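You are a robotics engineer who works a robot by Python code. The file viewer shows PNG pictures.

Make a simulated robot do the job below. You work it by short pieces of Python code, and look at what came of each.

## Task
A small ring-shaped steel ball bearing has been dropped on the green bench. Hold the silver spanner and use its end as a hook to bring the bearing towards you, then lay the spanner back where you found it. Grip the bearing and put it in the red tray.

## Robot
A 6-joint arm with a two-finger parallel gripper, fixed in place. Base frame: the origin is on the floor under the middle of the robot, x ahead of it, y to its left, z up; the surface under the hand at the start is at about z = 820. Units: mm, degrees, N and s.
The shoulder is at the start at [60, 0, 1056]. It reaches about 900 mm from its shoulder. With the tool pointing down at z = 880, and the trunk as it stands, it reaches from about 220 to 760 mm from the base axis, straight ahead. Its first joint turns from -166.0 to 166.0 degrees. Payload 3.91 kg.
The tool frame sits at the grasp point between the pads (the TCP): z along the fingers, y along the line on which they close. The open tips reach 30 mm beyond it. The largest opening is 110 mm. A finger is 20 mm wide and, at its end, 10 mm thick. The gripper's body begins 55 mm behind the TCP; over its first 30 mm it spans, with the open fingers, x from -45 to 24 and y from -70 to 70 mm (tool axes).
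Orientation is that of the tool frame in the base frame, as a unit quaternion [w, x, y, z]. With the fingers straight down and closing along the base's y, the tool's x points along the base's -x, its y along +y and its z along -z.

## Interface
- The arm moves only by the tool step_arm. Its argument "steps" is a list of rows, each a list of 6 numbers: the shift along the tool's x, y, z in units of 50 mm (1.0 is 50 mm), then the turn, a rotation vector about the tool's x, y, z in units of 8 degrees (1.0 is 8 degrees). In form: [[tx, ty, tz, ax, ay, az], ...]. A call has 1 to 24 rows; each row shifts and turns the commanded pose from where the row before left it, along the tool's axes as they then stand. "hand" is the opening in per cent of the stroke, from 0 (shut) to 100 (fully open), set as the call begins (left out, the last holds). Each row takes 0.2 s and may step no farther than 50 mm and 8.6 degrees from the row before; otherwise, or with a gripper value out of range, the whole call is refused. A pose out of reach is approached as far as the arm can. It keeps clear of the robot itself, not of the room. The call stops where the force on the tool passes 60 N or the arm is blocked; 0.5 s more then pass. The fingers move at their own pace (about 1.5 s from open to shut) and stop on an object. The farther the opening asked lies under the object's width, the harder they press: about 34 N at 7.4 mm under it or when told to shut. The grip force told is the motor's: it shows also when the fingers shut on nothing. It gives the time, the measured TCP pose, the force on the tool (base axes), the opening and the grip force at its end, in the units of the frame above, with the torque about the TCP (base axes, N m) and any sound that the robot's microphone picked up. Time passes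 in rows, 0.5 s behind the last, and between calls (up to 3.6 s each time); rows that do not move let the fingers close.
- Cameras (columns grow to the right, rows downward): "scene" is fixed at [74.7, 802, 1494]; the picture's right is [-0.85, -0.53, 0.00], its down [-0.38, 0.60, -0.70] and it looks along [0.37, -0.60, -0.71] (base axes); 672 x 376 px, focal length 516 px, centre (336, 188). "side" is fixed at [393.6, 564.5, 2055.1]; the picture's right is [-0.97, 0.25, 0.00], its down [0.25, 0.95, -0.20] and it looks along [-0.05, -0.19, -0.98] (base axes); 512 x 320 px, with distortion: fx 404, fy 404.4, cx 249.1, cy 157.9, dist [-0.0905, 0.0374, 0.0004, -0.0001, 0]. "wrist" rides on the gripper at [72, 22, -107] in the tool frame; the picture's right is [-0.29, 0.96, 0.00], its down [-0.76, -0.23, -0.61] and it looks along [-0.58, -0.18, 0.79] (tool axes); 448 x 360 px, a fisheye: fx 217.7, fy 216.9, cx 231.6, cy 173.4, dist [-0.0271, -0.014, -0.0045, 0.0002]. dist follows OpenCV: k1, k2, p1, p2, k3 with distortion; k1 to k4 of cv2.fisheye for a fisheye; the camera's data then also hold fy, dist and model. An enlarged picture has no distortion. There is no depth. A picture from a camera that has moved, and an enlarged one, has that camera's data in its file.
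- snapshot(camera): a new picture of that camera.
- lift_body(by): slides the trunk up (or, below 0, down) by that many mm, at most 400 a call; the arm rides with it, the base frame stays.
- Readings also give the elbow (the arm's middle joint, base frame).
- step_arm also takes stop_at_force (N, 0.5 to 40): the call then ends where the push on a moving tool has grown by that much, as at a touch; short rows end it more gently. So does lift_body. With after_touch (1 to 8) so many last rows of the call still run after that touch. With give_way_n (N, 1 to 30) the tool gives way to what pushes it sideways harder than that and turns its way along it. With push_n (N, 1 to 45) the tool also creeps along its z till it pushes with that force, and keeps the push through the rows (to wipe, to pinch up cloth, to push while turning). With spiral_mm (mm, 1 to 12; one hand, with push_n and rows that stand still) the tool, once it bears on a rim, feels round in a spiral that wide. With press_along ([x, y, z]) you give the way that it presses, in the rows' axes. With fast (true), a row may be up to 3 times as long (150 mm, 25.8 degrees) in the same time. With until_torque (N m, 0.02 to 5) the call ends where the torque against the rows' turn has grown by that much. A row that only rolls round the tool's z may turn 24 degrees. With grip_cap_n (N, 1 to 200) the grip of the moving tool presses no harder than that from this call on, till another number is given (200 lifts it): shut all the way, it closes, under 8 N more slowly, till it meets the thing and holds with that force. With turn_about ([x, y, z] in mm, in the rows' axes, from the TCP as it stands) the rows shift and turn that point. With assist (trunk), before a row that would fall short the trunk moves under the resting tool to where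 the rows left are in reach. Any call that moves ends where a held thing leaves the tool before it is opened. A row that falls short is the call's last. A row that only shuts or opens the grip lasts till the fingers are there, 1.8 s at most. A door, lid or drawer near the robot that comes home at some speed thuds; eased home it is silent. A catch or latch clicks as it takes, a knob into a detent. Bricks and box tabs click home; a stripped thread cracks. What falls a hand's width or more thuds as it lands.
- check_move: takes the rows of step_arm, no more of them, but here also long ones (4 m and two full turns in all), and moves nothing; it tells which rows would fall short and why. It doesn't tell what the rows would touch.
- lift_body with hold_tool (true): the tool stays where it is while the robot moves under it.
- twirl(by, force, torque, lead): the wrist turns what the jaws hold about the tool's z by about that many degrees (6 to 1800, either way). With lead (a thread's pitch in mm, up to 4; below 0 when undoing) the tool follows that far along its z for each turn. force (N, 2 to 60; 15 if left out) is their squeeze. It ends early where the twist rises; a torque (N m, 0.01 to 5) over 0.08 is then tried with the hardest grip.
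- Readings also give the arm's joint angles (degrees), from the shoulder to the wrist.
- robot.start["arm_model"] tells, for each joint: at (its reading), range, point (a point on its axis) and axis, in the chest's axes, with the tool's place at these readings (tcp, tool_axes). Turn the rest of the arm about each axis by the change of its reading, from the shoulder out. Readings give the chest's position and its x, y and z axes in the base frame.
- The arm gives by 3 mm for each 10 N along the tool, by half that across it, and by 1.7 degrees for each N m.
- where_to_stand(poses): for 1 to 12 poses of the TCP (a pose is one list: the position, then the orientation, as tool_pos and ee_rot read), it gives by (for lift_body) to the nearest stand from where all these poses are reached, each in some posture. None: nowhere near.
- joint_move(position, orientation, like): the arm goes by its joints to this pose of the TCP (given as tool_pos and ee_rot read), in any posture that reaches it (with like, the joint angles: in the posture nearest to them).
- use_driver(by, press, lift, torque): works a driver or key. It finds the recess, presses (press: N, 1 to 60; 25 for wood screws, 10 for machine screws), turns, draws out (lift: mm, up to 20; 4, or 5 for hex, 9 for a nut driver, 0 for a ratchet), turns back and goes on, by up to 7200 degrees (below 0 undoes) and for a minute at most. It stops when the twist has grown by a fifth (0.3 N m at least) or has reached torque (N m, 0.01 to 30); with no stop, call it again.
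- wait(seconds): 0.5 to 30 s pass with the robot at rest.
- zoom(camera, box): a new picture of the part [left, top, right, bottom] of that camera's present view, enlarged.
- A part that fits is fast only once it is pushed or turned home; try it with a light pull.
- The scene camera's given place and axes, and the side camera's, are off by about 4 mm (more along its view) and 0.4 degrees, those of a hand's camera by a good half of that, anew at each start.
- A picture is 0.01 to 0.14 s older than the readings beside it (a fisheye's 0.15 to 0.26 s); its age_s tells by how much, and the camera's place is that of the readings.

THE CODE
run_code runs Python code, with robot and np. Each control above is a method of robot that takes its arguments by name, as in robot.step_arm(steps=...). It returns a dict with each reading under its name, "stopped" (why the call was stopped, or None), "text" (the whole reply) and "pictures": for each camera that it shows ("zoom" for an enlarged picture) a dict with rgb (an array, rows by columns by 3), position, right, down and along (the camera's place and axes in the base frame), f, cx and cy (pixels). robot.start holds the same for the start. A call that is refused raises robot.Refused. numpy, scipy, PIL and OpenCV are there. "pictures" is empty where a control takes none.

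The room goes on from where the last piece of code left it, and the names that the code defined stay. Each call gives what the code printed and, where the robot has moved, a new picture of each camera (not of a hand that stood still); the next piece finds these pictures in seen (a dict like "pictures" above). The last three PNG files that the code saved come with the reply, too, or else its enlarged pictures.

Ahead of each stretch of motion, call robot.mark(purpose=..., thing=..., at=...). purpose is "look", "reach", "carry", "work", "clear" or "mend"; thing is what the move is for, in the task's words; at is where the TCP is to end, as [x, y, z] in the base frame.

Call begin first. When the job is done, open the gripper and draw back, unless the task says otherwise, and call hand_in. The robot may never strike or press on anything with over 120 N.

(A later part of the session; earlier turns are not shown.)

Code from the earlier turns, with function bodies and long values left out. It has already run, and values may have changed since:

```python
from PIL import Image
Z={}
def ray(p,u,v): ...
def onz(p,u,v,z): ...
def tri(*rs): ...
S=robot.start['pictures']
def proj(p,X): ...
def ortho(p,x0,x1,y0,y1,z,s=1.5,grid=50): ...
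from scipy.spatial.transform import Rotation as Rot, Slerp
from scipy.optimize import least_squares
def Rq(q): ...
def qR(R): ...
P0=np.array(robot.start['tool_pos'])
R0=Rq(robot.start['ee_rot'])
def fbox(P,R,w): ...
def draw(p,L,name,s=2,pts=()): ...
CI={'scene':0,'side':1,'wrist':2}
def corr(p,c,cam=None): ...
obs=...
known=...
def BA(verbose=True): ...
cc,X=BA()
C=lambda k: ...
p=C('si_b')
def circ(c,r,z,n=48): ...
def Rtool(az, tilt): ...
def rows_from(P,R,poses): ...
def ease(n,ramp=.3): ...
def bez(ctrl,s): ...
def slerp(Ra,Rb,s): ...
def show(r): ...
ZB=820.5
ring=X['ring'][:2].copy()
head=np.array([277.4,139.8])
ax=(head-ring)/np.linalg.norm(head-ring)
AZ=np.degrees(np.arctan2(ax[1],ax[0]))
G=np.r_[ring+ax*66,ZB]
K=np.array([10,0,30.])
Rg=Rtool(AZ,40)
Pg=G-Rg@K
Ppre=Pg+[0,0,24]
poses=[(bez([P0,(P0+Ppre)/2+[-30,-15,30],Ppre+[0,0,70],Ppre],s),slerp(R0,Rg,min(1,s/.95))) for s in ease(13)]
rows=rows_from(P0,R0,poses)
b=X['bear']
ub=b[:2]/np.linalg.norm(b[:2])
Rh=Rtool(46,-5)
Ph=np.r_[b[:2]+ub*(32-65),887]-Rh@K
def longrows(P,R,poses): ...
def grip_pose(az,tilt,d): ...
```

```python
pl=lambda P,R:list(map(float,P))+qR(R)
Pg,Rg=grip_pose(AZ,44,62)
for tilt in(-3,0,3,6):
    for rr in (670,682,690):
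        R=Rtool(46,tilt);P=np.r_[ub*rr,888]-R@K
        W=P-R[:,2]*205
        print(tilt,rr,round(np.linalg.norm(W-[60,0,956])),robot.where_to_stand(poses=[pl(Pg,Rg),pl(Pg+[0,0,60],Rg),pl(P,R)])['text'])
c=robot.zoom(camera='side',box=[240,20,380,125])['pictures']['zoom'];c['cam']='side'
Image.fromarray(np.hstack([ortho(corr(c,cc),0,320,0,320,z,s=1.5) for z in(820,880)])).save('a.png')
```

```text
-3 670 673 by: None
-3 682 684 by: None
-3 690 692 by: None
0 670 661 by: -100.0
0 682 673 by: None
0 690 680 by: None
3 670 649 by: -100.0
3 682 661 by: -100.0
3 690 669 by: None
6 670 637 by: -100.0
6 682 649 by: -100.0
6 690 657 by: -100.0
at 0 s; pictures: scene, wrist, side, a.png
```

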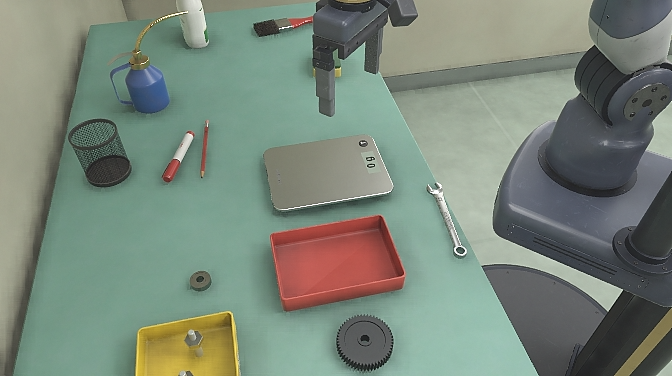

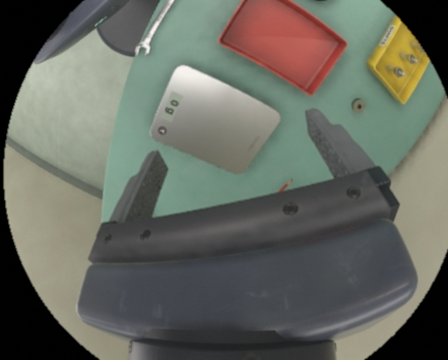

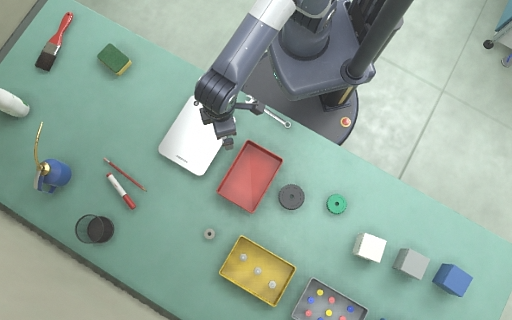

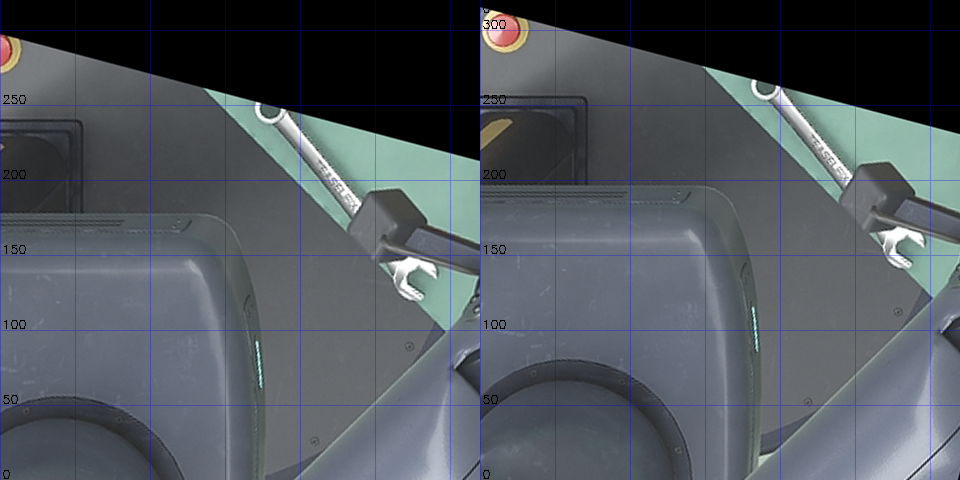

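```python
TILT=43
Pg,Rg=grip_pose(AZ,TILT,62);Ppre=Pg+[0,0,22]
robot.mark(purpose='reach',thing='silver spanner',at=[float(v) for v in Pg])
r=robot.lift_body(by=-100);show(r)
P1=np.array(r['tool_pos']);R1=Rq(r['ee_rot'])
poses=[(bez([P1,(P1+Ppre)/2+[-20,-5,30],Ppre+[0,0,50],Ppre],s),slerp(R1,Rg,s)) for s in ease(12)]
rows=rows_from(P1,R1,poses)
t=robot.check_move(steps=rows+rows_from(Ppre,Rg,[(Pg-[0,0,3],Rg)]))['text'];print(t)
if t.startswith('every'):
    r=robot.step_arm(steps=rows,hand=30);show(r);print(Ppre,qR(Rg));print(r['text'])
```

```text
{'stopped': None, 'time_s': 1.8, 'tool_pos': [381.3, 275.5, 1009.8], 'ee_rot': [-0.001, 0.0, 1.0, -0.001], 'ft_force': [0.5, -0.7, 0.0], 'wrist_torque': [0.02, 0.01, 0.0], 'gripper_width': 109.9, 'gripper_force': 0.1, 'joint angles': [-40.6, 20.3, 0.0, 80.6, 0.0, 79.1, 40.6]}
every row is in reach
{'stopped': None, 'time_s': 4.8, 'tool_pos': [212.9, 212.8, 867.8], 'ee_rot': [0.335, 0.386, 0.846, -0.153], 'ft_force': [-0.2, -1.1, 0.2], 'wrist_torque': [0.02, -0.03, -0.03], 'gripper_width': 33.1, 'gripper_force': 0.0, 'joint angles': [-79.0, 26.0, 0.0, 114.2, -34.3, 73.1, 148.3]}
[213.38 213.95 871.26] [0.33324665677369925, 0.3872566945320604, 0.8459959239557173, -0.15254446872819435]
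time_s: 4.8
tool_pos: [212.9, 212.8, 867.8]
ee_rot: [0.335, 0.386, 0.846, -0.153]
ft_force: [-0.2, -1.1, 0.2]
wrist_torque: [0.02, -0.03, -0.03]
gripper_width: 33.1
gripper_force: 0.0
joint angles: [-79.0, 26.0, 0.0, 114.2, -34.3, 73.1, 148.3]
elbow: [84.2, 130.1, 1295.4]
joints allow a turn about the tool's z of: [20.0, -320.0]
trunk travel left (down, up): [-396.0, 194.0]
chest position: [-0.3, 1.1, 955.5]
chest axes: [[1.0, 0.0, 0.0001], [0.0, 1.0, -0.0012], [-0.0001, 0.0012, 1.0]]
at 5 s; pictures: scene, wrist, side
```

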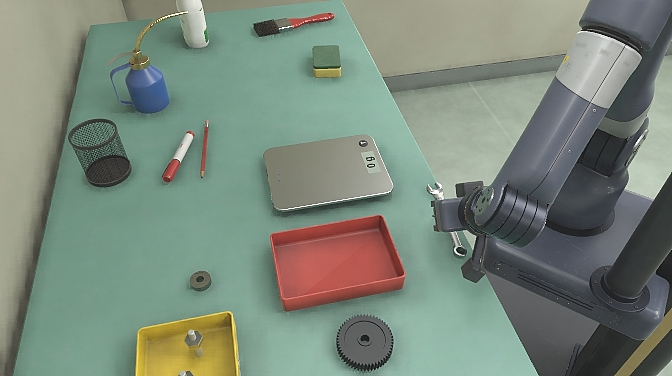

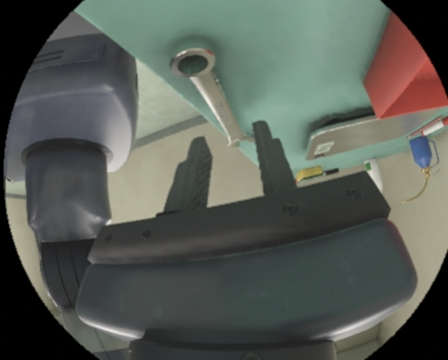

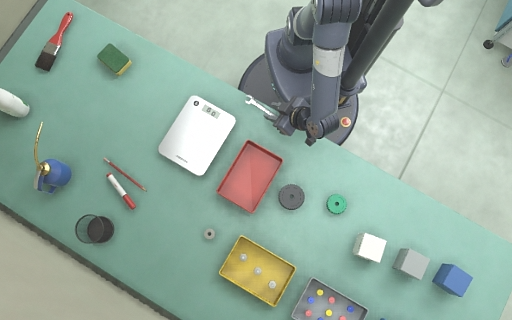

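```python
def grab(k,cam,box):
    q=robot.zoom(camera=cam,box=box);p=q['pictures']['zoom'];p['cam']=cam
    src=q if 'tool_pos' in q else r
    p['P']=np.array(src['tool_pos']);p['R']=Rq(src['ee_rot']);Z[k]=p;return q
q=grab('wr2','wrist',[160,35,300,175]);print(q.keys(),q['text'])
grab('si2','side',[238,85,308,135]);grab('sc2','scene',[410,170,510,290])
p=Z['wr2'];print(p['position'],p['R'].T@(p['position']-p['P']),R0.T@(Z['wr_f']['position']-P0))
L=fbox(p['P'],p['R'],33.1)+circ(X['ring'],10.5,X['ring'][2])+circ(X['ring'],10.5,X['ring'][2]-8)+[(np.r_[ring,827],np.r_[head,827])]
for k in('wr2','si2','sc2'): draw(C(k),L,k+'.png',pts=[X['jawa'],X['jawb'],X['ring']])
```

```text
dict_keys(['stopped', 'text', '2.55 times; it has an f, cx and cy of its own', 'pictures']) 2.55 times; it has an f, cx and cy of its own
[148.1 322.6 897.9] [  70.78   23.   -107.81] [  70.71   22.09 -107.4 ]
at 5 s; pictures: wr2.png, si2.png, sc2.png
```

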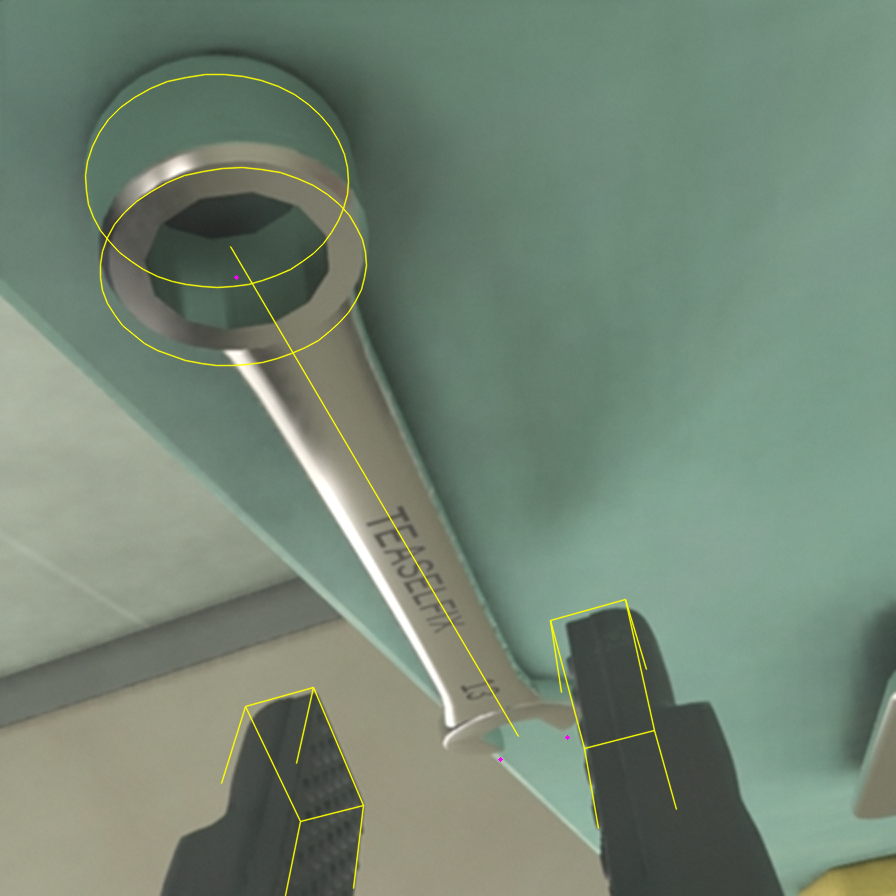

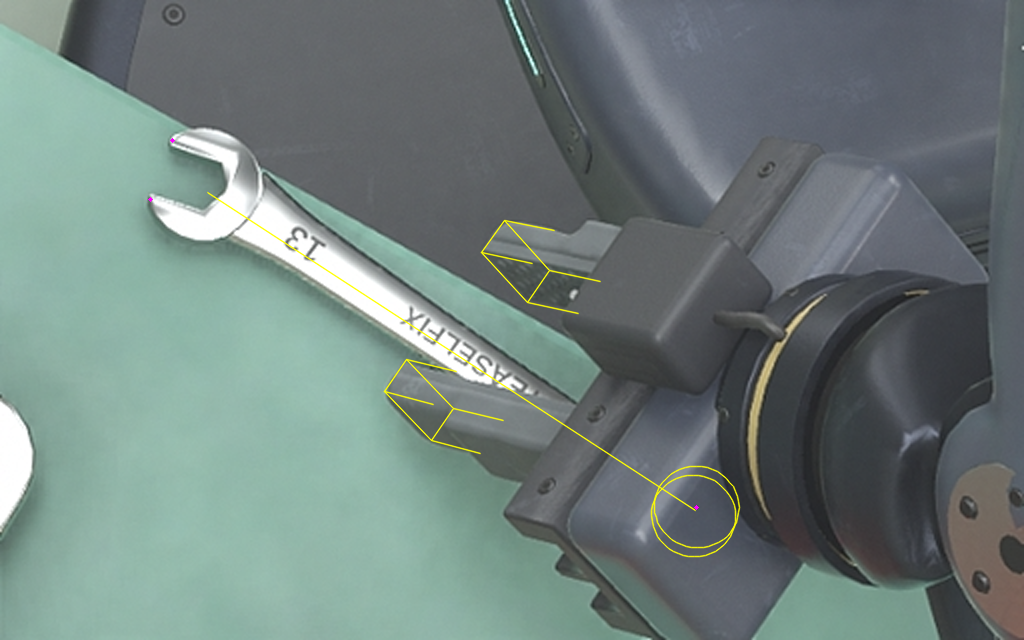

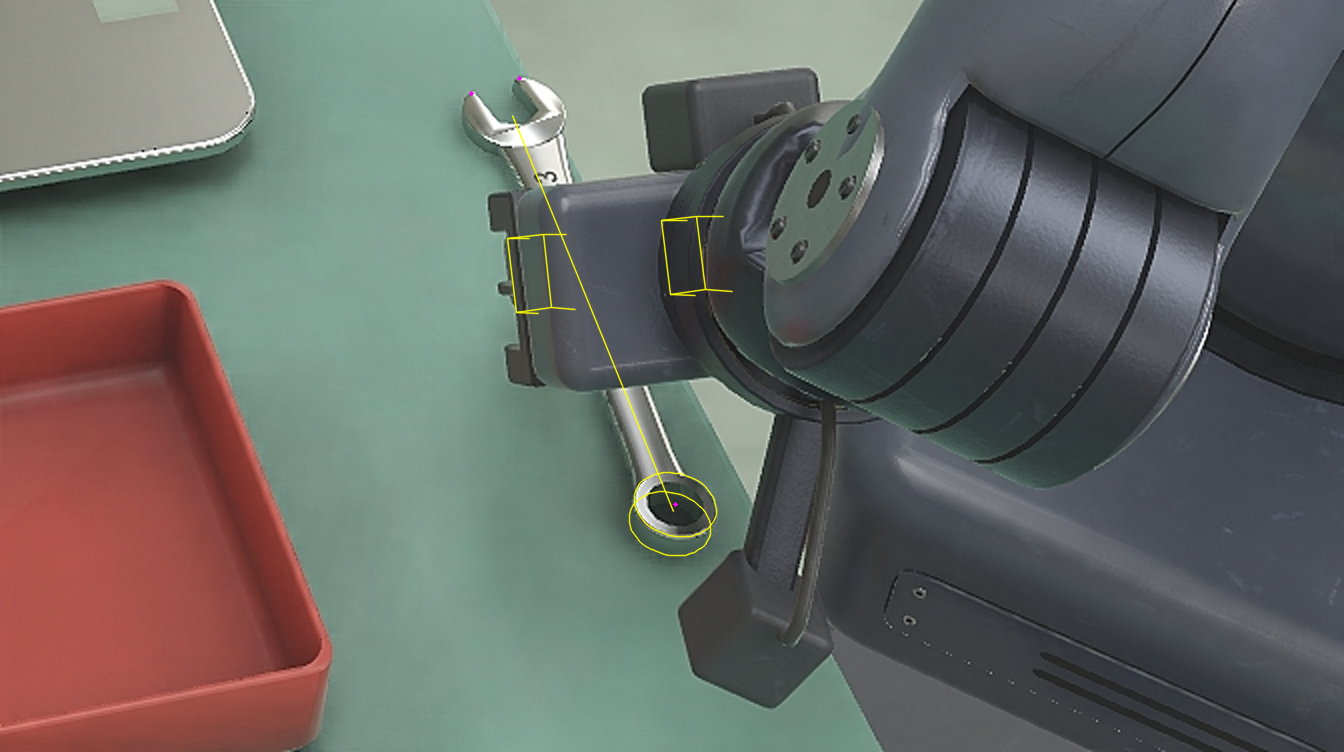

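```python
obs['ring'].append(('wr2',119,131.5));obs['jawb'].append(('wr2',251,375))
known+=[('wr2',[10,21.55,30],299,304),('wr2',[10,-21.55,30],141,349.5),('si2',[-10,21.55,30],197,188),('si2',[-10,-21.55,30],247,118.5)]
cc,X=BA()
ring=X['ring'][:2].copy();head=onz(C('si2'),104.5,92,826.5)[:2];ax=(head-ring)/np.linalg.norm(head-ring);AZ=np.degrees(np.arctan2(ax[1],ax[0]));print(ring,head,AZ)
X_start={k:v.copy() for k,v in X.items()}
ZB=820.0
Pg,Rg=grip_pose(AZ,TILT,62)
cur=lambda:(np.array(r['tool_pos']),Rq(r['ee_rot']))
P,R=cur()
poses=[(Pg+[0,0,h],Rg) for h in(14.5,10,6.5,4,2.5,1.5,.7,0,-.7,-1.4,-2.1,-2.8)]
r=robot.step_arm(steps=rows_from(P,R,poses),hand=22,stop_at_force=2.5);show(r)
P,R=cur();print('corner',P+R@K,Pg)
```

```text
cost 29.02319212128976 47 max 1.5679843044339845
[[ 1.09 -2.16  1.79  0.11 -0.14 -0.13]
 [ 0.78 -2.47 -1.86  0.14  0.12  0.12]
 [-1.01 -1.48  0.94 -0.07  0.    0.01]]
bear [501.7  517.4  827.72] [0.9  0.81 1.46]
ring [181.49 250.74 828.51] [0.45 0.74 0.93]
jawa [291.79 137.25 825.11] [0.43 0.85 1.39]
jawb [282.75 123.49 824.43] [0.41 0.6  0.59]
tA [447.11 401.27 851.89] [0.89 0.79 1.81]
tB [317.79 273.52 853.84] [0.63 0.9  1.99]
tC [230.05 359.17 851.27] [0.83 1.27 2.59]
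tD [360.19 489.63 852.38] [0.79 0.81 1.68]
T [444.1  110.91 836.26] [0.78 1.3  2.76]
[181.49 250.74] [276.6  137.66] -49.930833780942976
{'stopped': "stopped in row 12: the force on the tool changed by as much as was asked; the commanded pose now lies on the row's line, as far along as the tool got", 'time_s': 8.0, 'tool_pos': [212.7, 215.4, 849.1], 'ee_rot': [0.332, 0.392, 0.844, -0.154], 'ft_force': [-0.8, 0.0, 1.8], 'wrist_torque': [-0.02, 0.0, -0.02], 'gripper_width': 24.3, 'gripper_force': 0.0, 'joint angles': [-78.8, 29.2, 0.0, 114.4, -34.4, 70.3, 150.6]}
corner [221.17 205.39 820.32] [212.93 213.35 848.76]
at 8 s; pictures: scene, wrist, side
```

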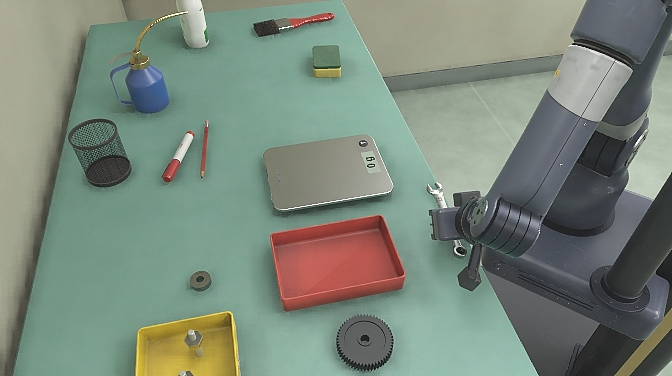

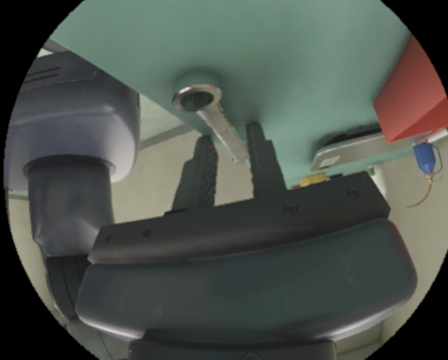

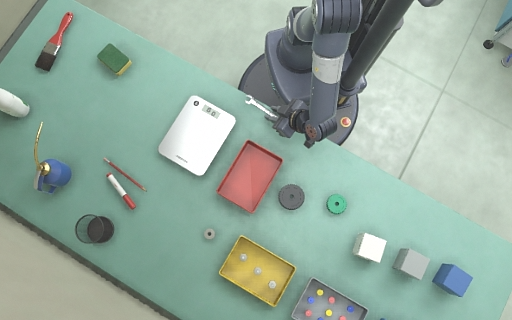

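```python
grab('wr3','wrist',[165,65,285,185]);grab('si3','side',[238,85,308,135])
p=Z['wr3'];print(p['R'].T@(p['position']-p['P']))
L=fbox(p['P'],p['R'],24.3)+circ(X['ring'],10.5,X['ring'][2])+circ(X['ring'],10.5,X['ring'][2]-8)+[(np.r_[ring,826],np.r_[head,826])]
for k in('wr3','si3'): draw(C(k),L,k+'.png',pts=[X['jawa'],X['jawb'],X['ring']])
n=np.array([-ax[1],ax[0]]);print(((P+R@K)[:2]-ring)@ax,((P+R@K)[:2]-ring)@n)
```

```text
[  70.07   22.91 -106.71]
60.2513853596729 1.1747158206497958
at 8 s; pictures: wr3.png, si3.png
```

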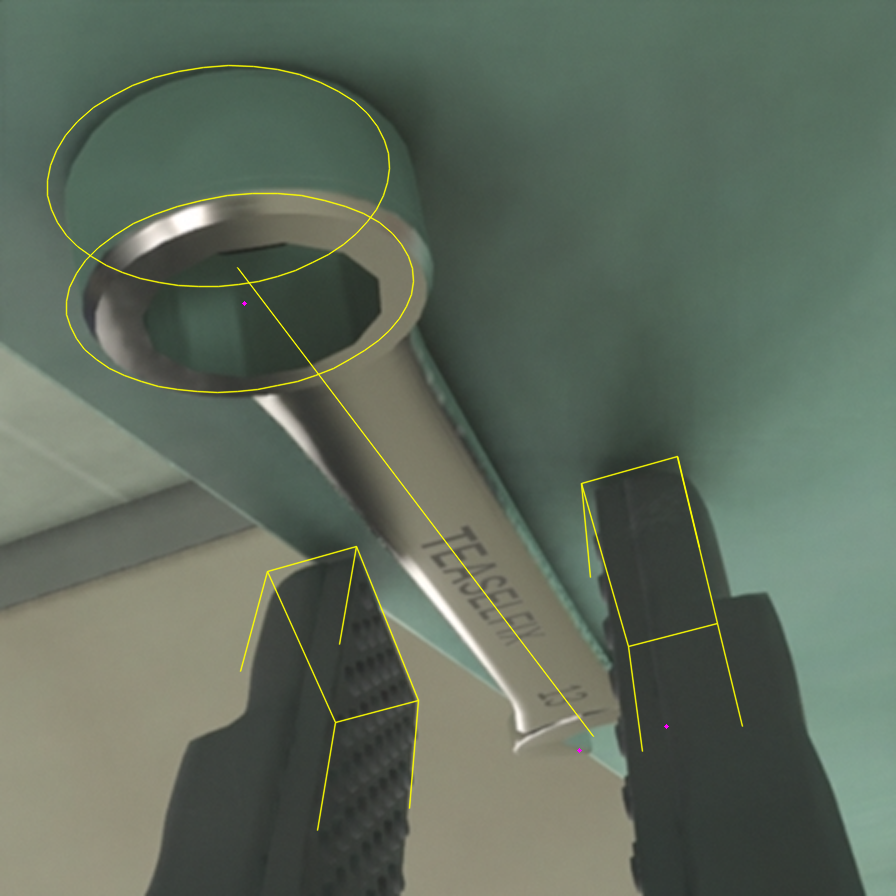

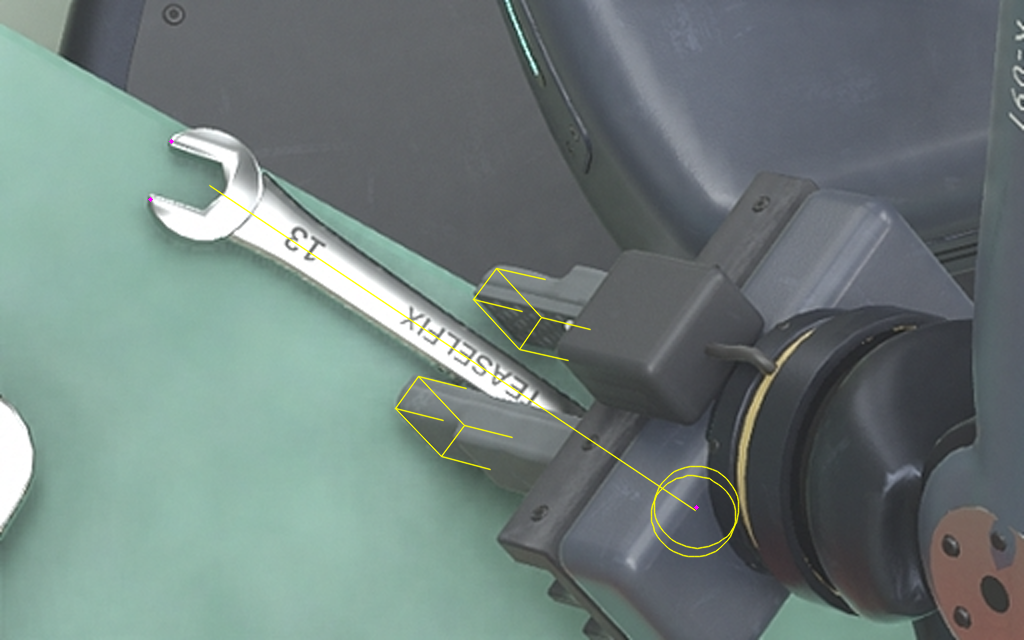

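```python
P,R=cur()
r=robot.step_arm(steps=rows_from(P,R,[(P+[0,0,.3],R)]*3),hand=0);show(r)
Pgrip,Rgrip=cur()
grab('wr4','wrist',[165,65,285,185]);grab('si4','side',[238,85,308,135])
```

```text
{'stopped': None, 'time_s': 8.9, 'tool_pos': [212.5, 215.1, 849.1], 'ee_rot': [0.332, 0.393, 0.844, -0.155], 'ft_force': [-0.8, -0.1, 1.1], 'wrist_torque': [0.0, 0.0, 0.02], 'gripper_width': 12.4, 'gripper_force': 34.3, 'joint angles': [-78.8, 29.3, 0.0, 114.4, -34.4, 70.3, 150.6]}
at 9 s; pictures: scene, wrist, side, 099_zoom.png, 100_zoom.png
```

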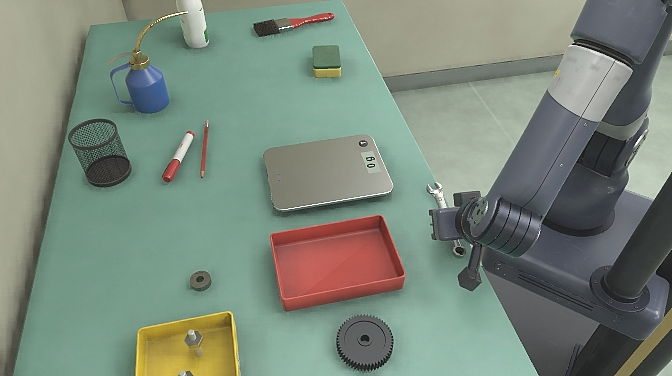

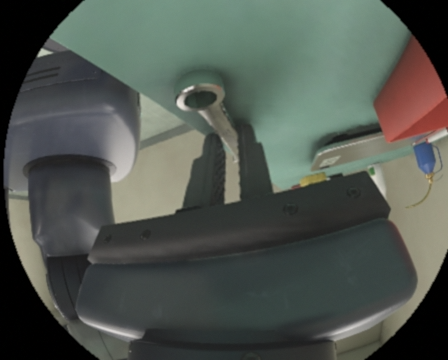

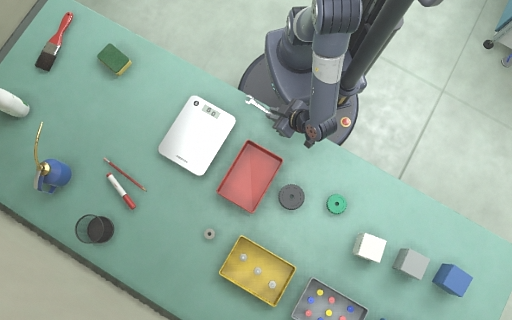

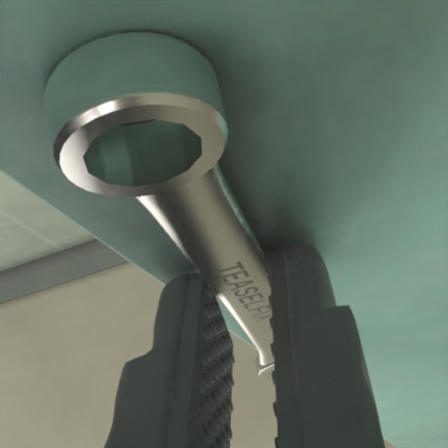

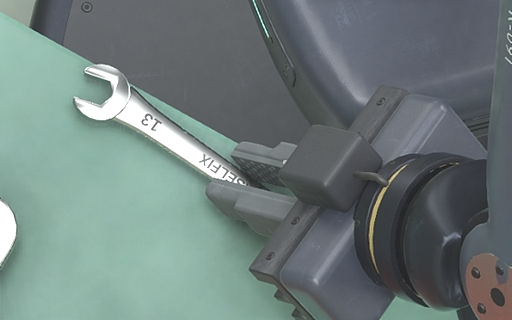

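```python
ZB=820.3
ja=onz(C('si4'),74,98,825.5);jb=onz(C('si4'),84,70,825.5);rg=onz(C('wr4'),143,157,828.5);print(ja,jb,rg)
toT=lambda x:Rgrip.T@(np.array(x)-Pgrip)
hd=np.r_[head+((ja+jb)/2-(X['jawa']+X['jawb'])/2)[:2],826]
T={'a_top':toT(ja),'b_top':toT(jb),'a_bot':toT(np.r_[ja[:2],ZB]),'b_bot':toT(np.r_[jb[:2],ZB]),'ring':toT(rg),'head':toT(hd)}
n=np.array([-ax[1],ax[0]])
T['hook']=toT(np.r_[hd[:2]+ax*2.5+n*.7,ZB]);print(T)
b=X['bear'];ub=b[:2]/np.linalg.norm(b[:2]);AZH=np.degrees(np.arctan2(ub[1],ub[0]))
Rh=Rtool(AZH,0);Ph=np.r_[b[:2]+ub*23,ZB+10.5]-Rh@T['hook'];print(Ph)
robot.mark(purpose='carry',thing='silver spanner',at=[float(v) for v in Ph])
P,R=cur();U=np.r_[ub,0]
poses=[(bez([P,P+[0,0,20],P+[0,0,36]+U*10],s),R) for s in ease(5)]
r=robot.step_arm(steps=rows_from(P,R,poses));show(r)
grab('wr5','wrist',[165,65,285,185]);grab('sc5','scene',[400,150,500,250]);grab('si5','side',[238,85,308,135])
P,R=cur()
for k in('wr5','sc5','si5'): draw(C(k),[],k+'.png',s=1 if k=='wr5' else 2,pts=[P+R@v for v in T.values()])
```

```text
[292.18 136.45 825.5 ] [283.52 123.38 825.5 ] [184.24 249.76 828.5 ]
{'a_top': array([-65.5 ,  10.4 ,  93.24]), 'b_top': array([-68.73,  -4.64,  96.27]), 'a_bot': array([-61.95,  10.41,  97.05]), 'b_bot': array([-65.19,  -4.63, 100.07]), 'ring': array([ 46.76,   0.68, -15.4 ]), 'head': array([-58.35,  -0.59,  85.91]), 'hook': array([-56.29,   0.12,  91.79])}
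[478.6  493.42 922.59]
{'stopped': None, 'time_s': 10.2, 'tool_pos': [218.8, 222.1, 885.3], 'ee_rot': [0.332, 0.393, 0.844, -0.155], 'ft_force': [0.2, -0.1, -0.3], 'wrist_torque': [0.03, 0.05, 0.02], 'gripper_width': 12.4, 'gripper_force': 33.9, 'joint angles': [-77.9, 24.6, 0.0, 111.6, -33.6, 76.2, 145.7]}
at 10 s; pictures: scene, wrist, side, wr5.png, sc5.png, si5.png
```

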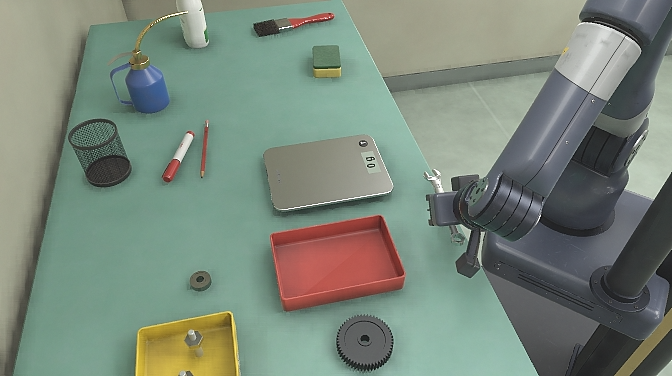

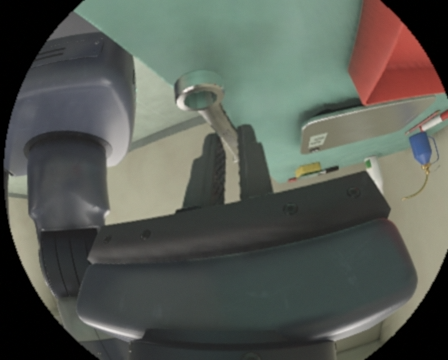

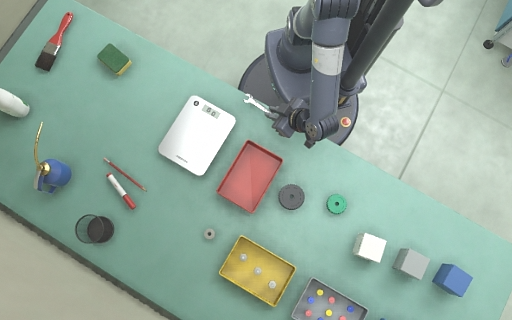

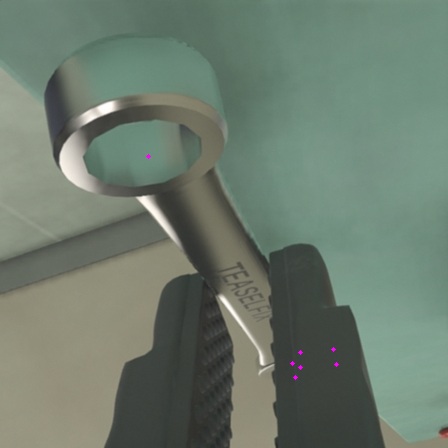

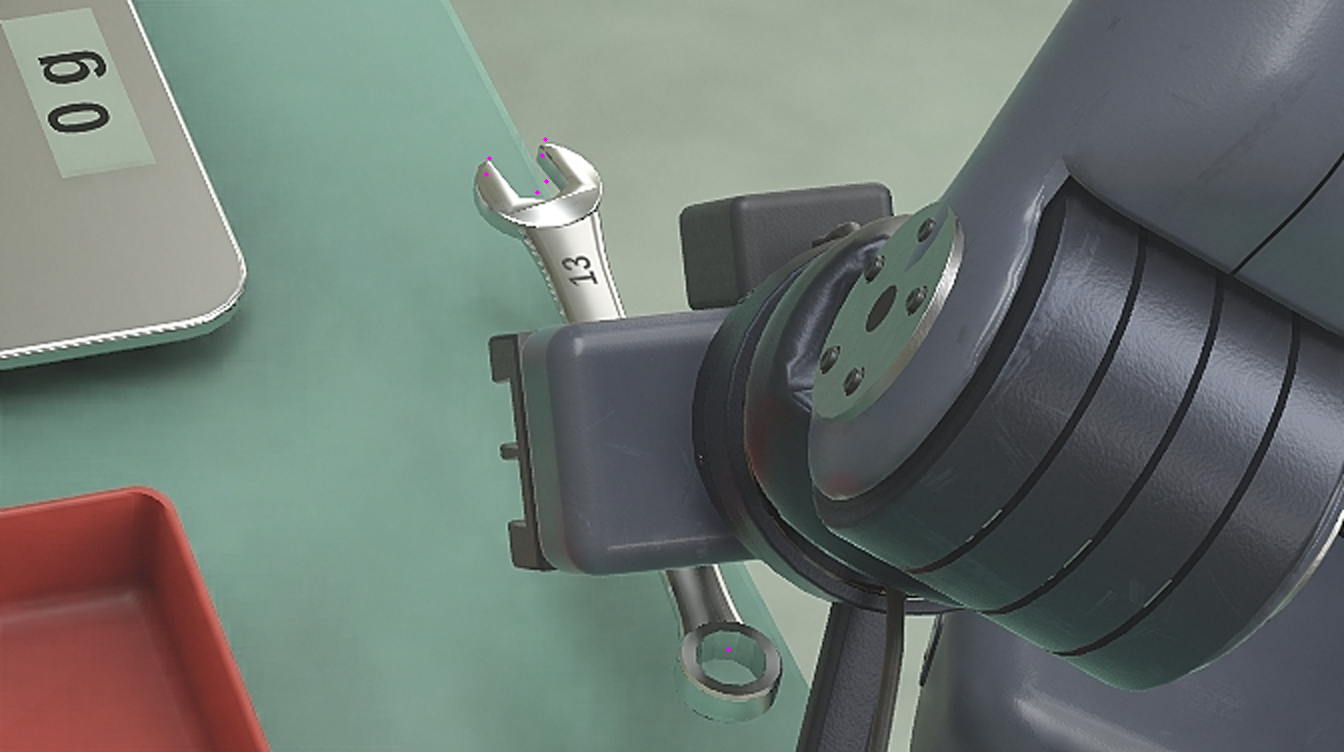

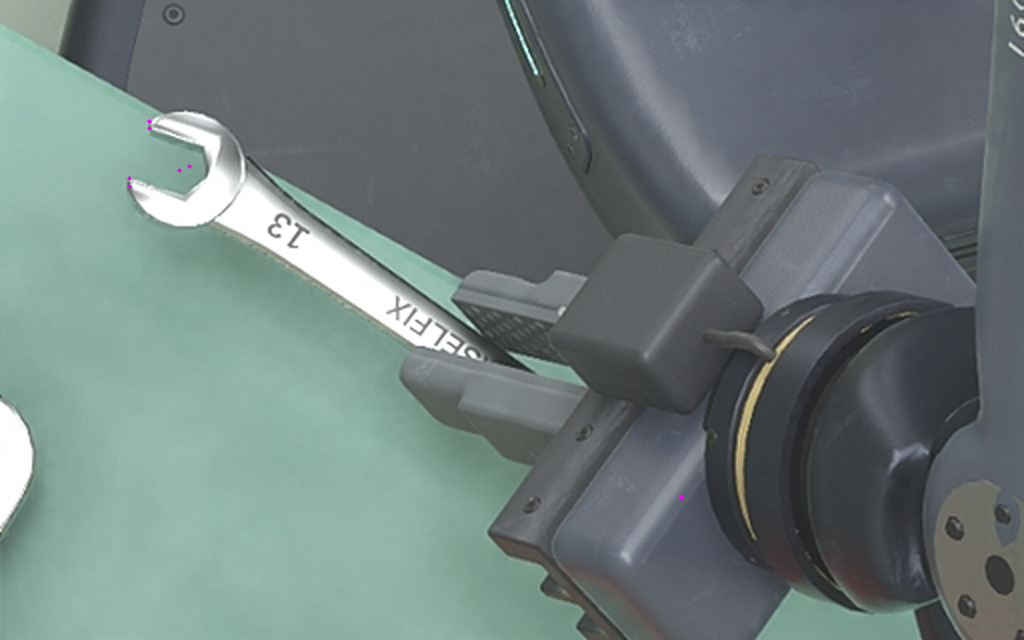

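```python
P,R=cur()
Phov=Ph+[0,0,15]
ctrl=[P,P+U*60+[0,0,90],Phov-U*70+[0,0,110],Phov]
ss=ease(18)
poses=[(bez(ctrl,s),slerp(R,Rh,s)) for s in ss]
for p,q in poses:
    t=p+q@T['b_bot'];print(round(t[:2]@ub),round(t[:2]@[-ub[1],ub[0]]),round(t[2]),'reach',round(np.linalg.norm(p-q[:,2]*205-[60,0,956])))
rows=rows_from(P,R,poses)
t=robot.check_move(steps=rows+rows_from(Phov,Rh,[(Ph,Rh),(Ph-U*48,Rh),(Ph-U*96,Rh)]))['text'];print(t)
ok=all((p+q@T['b_bot'])[2]>872 for p,q in poses if 380<(p+q@T['b_bot'])[:2]@ub<630)
if t.startswith('every') and ok:
    r=robot.step_arm(steps=rows);show(r);print(Phov,qR(Rh))
    grab('wr6','wrist',[185,100,285,200]);grab('sc6','scene',[150,235,250,305]);grab('si6','side',[180,205,240,258])
    P,R=cur()
    for k in('wr6','sc6','si6'): draw(C(k),circ(b,16,b[2]),k+'.png',pts=[P+R@v for v in T.values()])
```

```text
298 -117 858 reach 346
306 -117 863 reach 348
321 -117 870 reach 353
343 -116 879 reach 363
375 -113 890 reach 379
416 -109 902 reach 403
460 -102 910 reach 431
505 -94 916 reach 462
549 -84 919 reach 495
593 -73 918 reach 528
634 -61 913 reach 561
671 -49 904 reach 593
703 -36 890 reach 622
725 -24 874 reach 643
739 -16 860 reach 658
747 -10 848 reach 667
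751 -6 840 reach 672
753 -5 838 reach 673
every row is in reach
{'stopped': None, 'time_s': 14.9, 'tool_pos': [478.9, 491.4, 939.7], 'ee_rot': [0.003, -0.387, 0.922, 0.001], 'ft_force': [0.3, 0.2, -1.4], 'wrist_torque': [-0.02, 0.01, 0.01], 'gripper_width': 12.4, 'gripper_force': 33.7, 'joint angles': [-49.4, 61.4, 0.0, 25.2, 0.0, 92.9, 3.8]}
[478.6  493.42 937.59] [0.0, -0.3897914068473994, 0.9209031757725268, 0.0]
at 15 s; pictures: scene, wrist, side, wr6.png, sc6.png, si6.png
```

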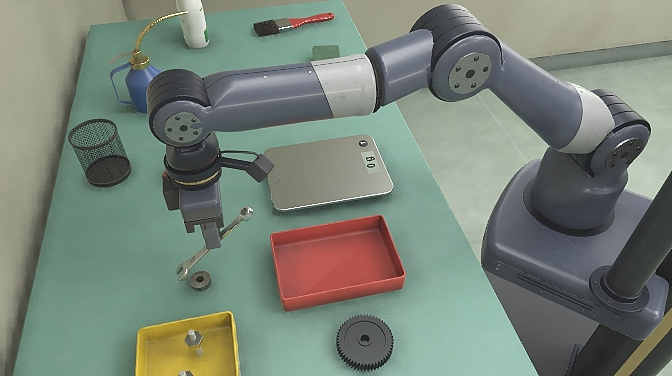

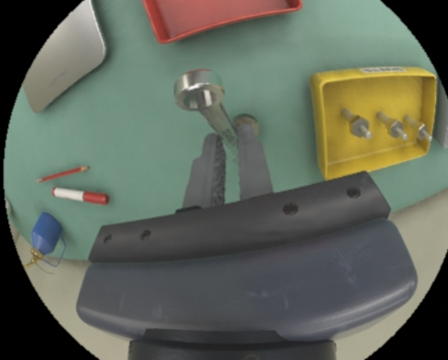

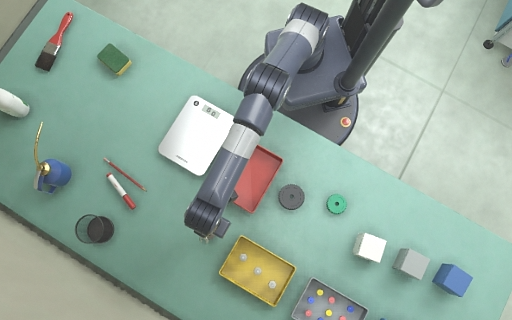

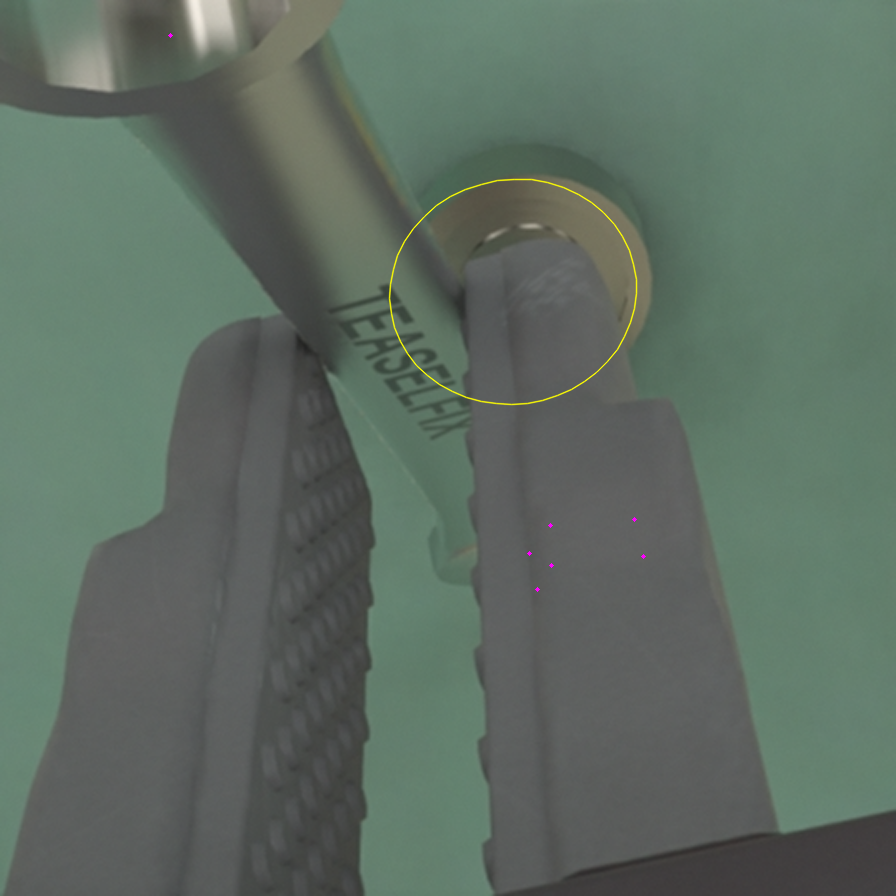

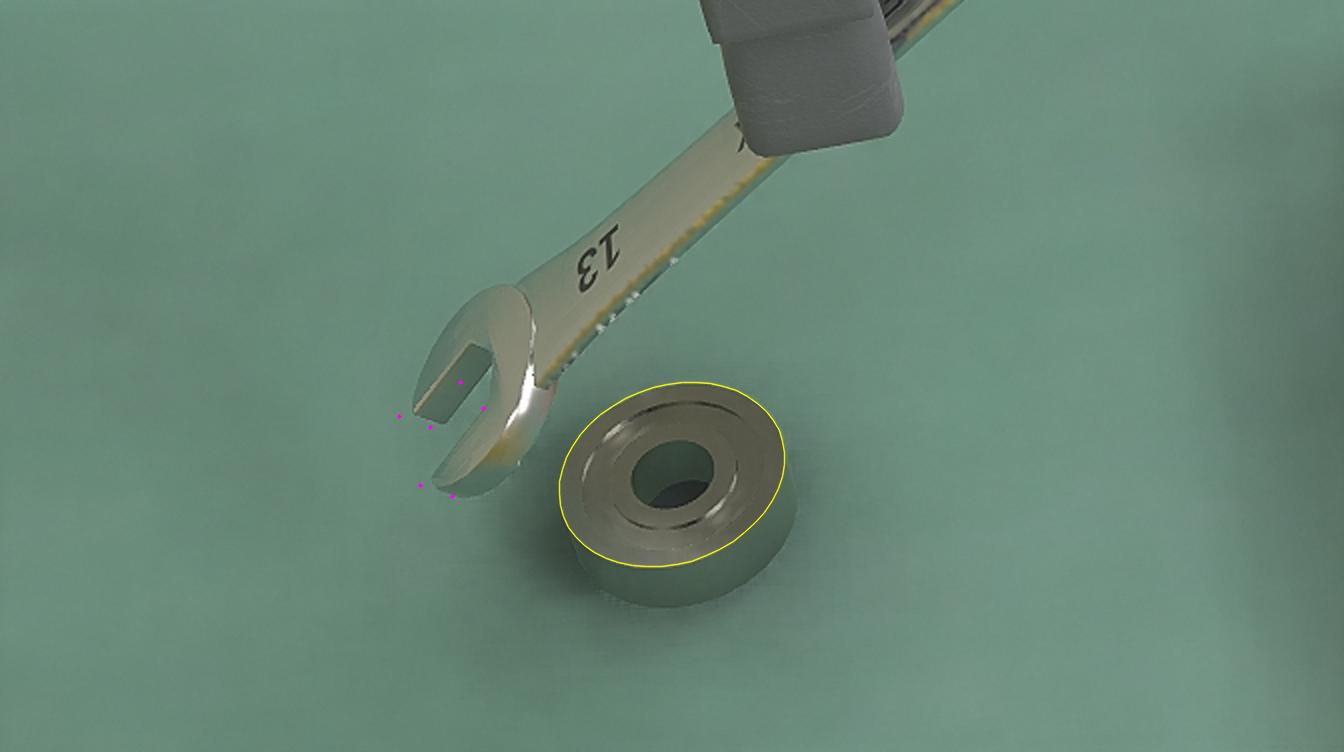

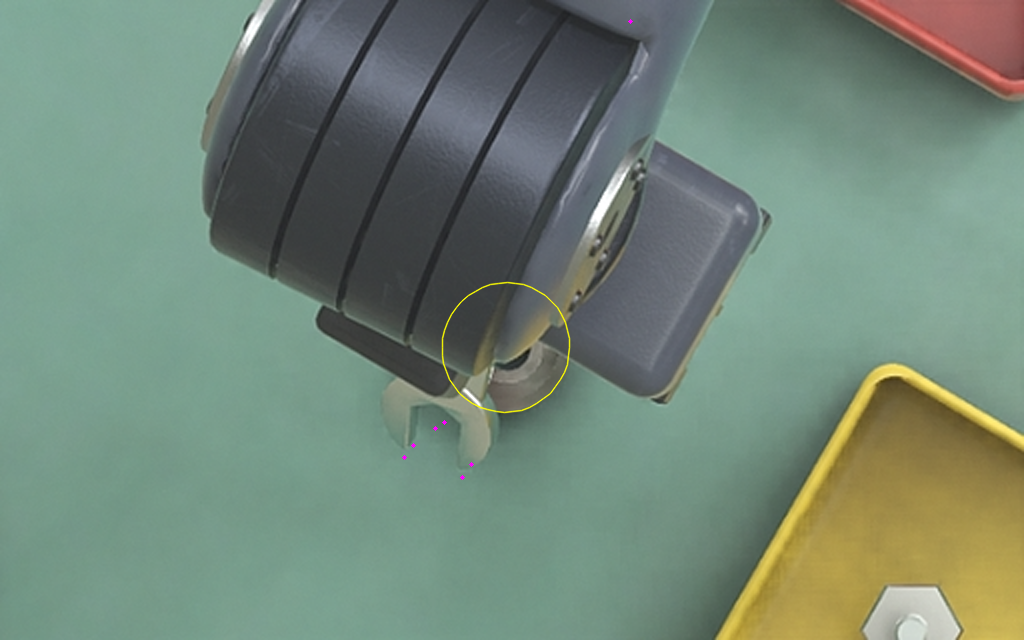

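```python
V=np.array([-ub[1],ub[0],0]);uvz=lambda x:np.array([x@U,x@V,x[2]])
tb,eb=tri(ray(C('sc6'),206.5,205.5),ray(C('si6'),203.5,224));ta,ea=tri(ray(C('sc6'),216.5,241.5),ray(C('si6'),231,234))
P,R=cur()
print('b',uvz(tb),eb,uvz(P+R@T['b_top']));print('a',uvz(ta),ea,uvz(P+R@T['a_top']))
off=(tb+ta)/2-(P+R@(T['b_top']+T['a_top'])/2);print('off',uvz(off))
print('bearing',uvz(b));
for k in T: print(k,uvz(P+R@T[k]+off-b))
print('tray',uvz(X['tA']),uvz(X['tD']))
print('tray foot',uvz(onz(C('sc_tray'),155,340,b[2]-9.5)),uvz(onz(C('sc_tray'),149,298,852)),uvz(onz(C('sc_tray'),115,102,852)))
print('wrist bearing',uvz(onz(C('wr6'),264,144,830)),uvz(tri(ray(C('wr6'),264,144),ray(C('sc6'),336,237))[0]))
```

```text
b [753.38  -7.35 843.95] [np.float64(0.2411456211200707), np.float64(0.2411456211201311)] [755.47  -6.83 843.87]
a [750.74   7.04 845.46] [np.float64(0.15559667034123248), np.float64(0.15559667034134603)] [752.3    8.23 846.87]
off [-1.83 -0.85 -0.67]
bearing [720.7    0.   827.72]
a_top [29.78  7.37 18.48]
b_top [32.95 -7.69 15.48]
a_bot [26.26  7.4  14.65]
b_bot [29.43 -7.66 11.65]
ring [-83.22  -1.62 126.42]
head [22.52 -3.57 25.77]
hook [20.51 -2.86 19.88]
tray [599.32 -41.65 851.89] [602.25  82.26 852.38]
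tray foot [605.55  76.71 818.22] [605.63  76.2  852.  ] [603.54 -39.13 852.  ]
wrist bearing [718.98   2.33 830.  ] [719.91   1.98 829.53]
at 15 s; pictures: none, as the robot has not moved
```

```python
P,R=cur()
Pd=P+V*3+[0,0,-18.8]
robot.mark(purpose='reach',thing='bearing',at=[float(v) for v in Pd])
poses=[(bez([P,P+V*3+[0,0,-8],Pd],s),R) for s in ease(5)]
r=robot.step_arm(steps=rows_from(P,R,poses),stop_at_force=3);show(r)
grab('wr7','wrist',[165,65,285,185]);grab('sc7','scene',[150,245,250,315]);grab('si7','side',[180,205,240,258])
```

```text
{'stopped': None, 'time_s': 16.3, 'tool_pos': [478.3, 492.6, 920.0], 'ee_rot': [0.003, -0.387, 0.922, 0.001], 'ft_force': [-0.5, -0.2, -0.5], 'wrist_torque': [-0.03, 0.02, -0.02], 'gripper_width': 12.4, 'gripper_force': 34.1, 'joint angles': [-49.7, 62.0, 0.0, 27.3, 0.0, 90.2, 4.1]}
at 16 s; pictures: scene, wrist, side, 114_zoom.png, 115_zoom.png, 116_zoom.png
```

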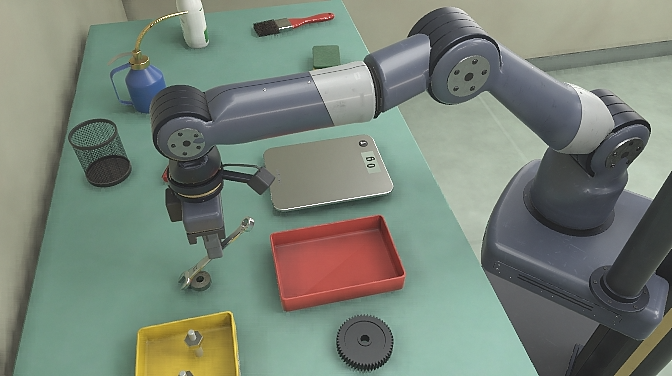

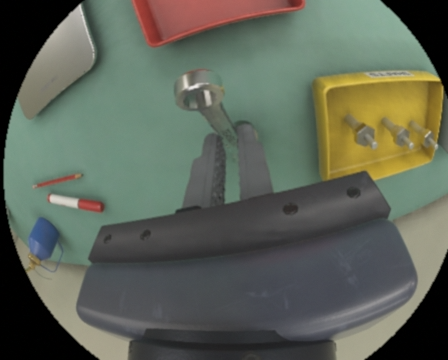

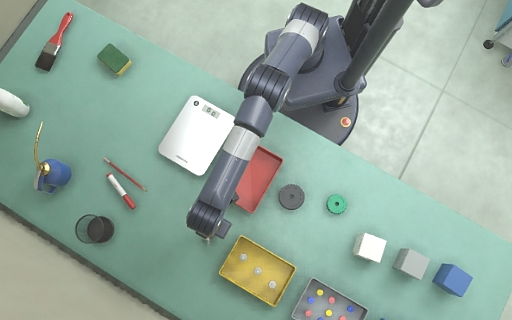

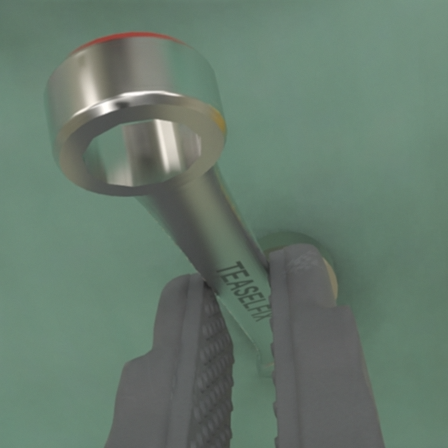

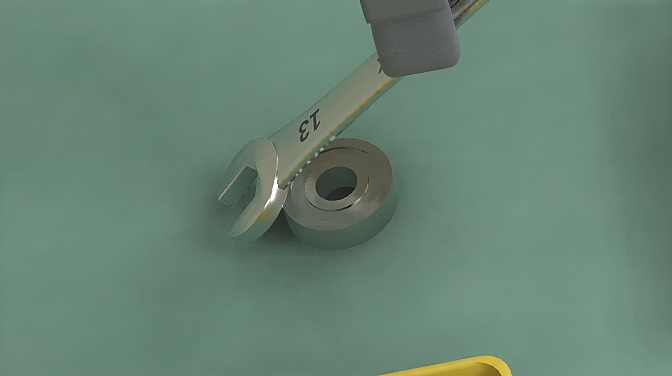

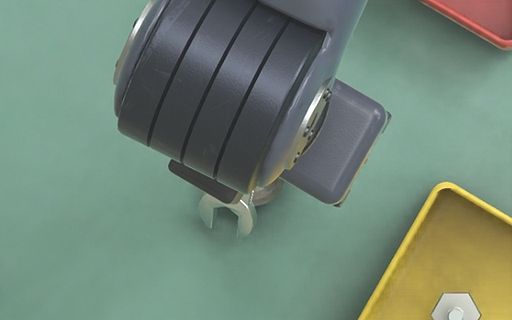

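```python
P,R=cur()
tb,eb=tri(ray(C('sc7'),218,198),ray(C('si7'),211,229));print(uvz(tb-b),eb)
Pend=P-U*96+V*1.5+[0,0,.8]
robot.mark(purpose='work',thing='bearing',at=[float(v) for v in Pend])
ds=[2,5,8,12,16.5,21.5,26.5,31.5,36.5,41.5,46]
poses=[(P-U*d+(V*1.5+[0,0,.8])*min(1,d/5),R) for d in ds]
r=robot.step_arm(steps=rows_from(P,R,poses),stop_at_force=5);show(r)
grab('wr8','wrist',[165,65,285,185]);grab('sc8','scene',[175,240,275,310]);grab('si8','side',[188,195,248,248])
```

```text
[33.84 -4.71 -2.56] [np.float64(0.06298847803170401), np.float64(0.06298847803173846)]
{'stopped': None, 'time_s': 18.9, 'tool_pos': [445.0, 461.7, 921.1], 'ee_rot': [-0.001, -0.387, 0.922, 0.001], 'ft_force': [-0.5, 0.3, -0.6], 'wrist_torque': [0.01, -0.04, -0.01], 'gripper_width': 12.4, 'gripper_force': 34.3, 'joint angles': [-50.0, 52.5, 0.0, 45.0, 0.1, 82.4, 4.4]}
at 19 s; pictures: scene, wrist, side, 119_zoom.png, 120_zoom.png, 121_zoom.png
```

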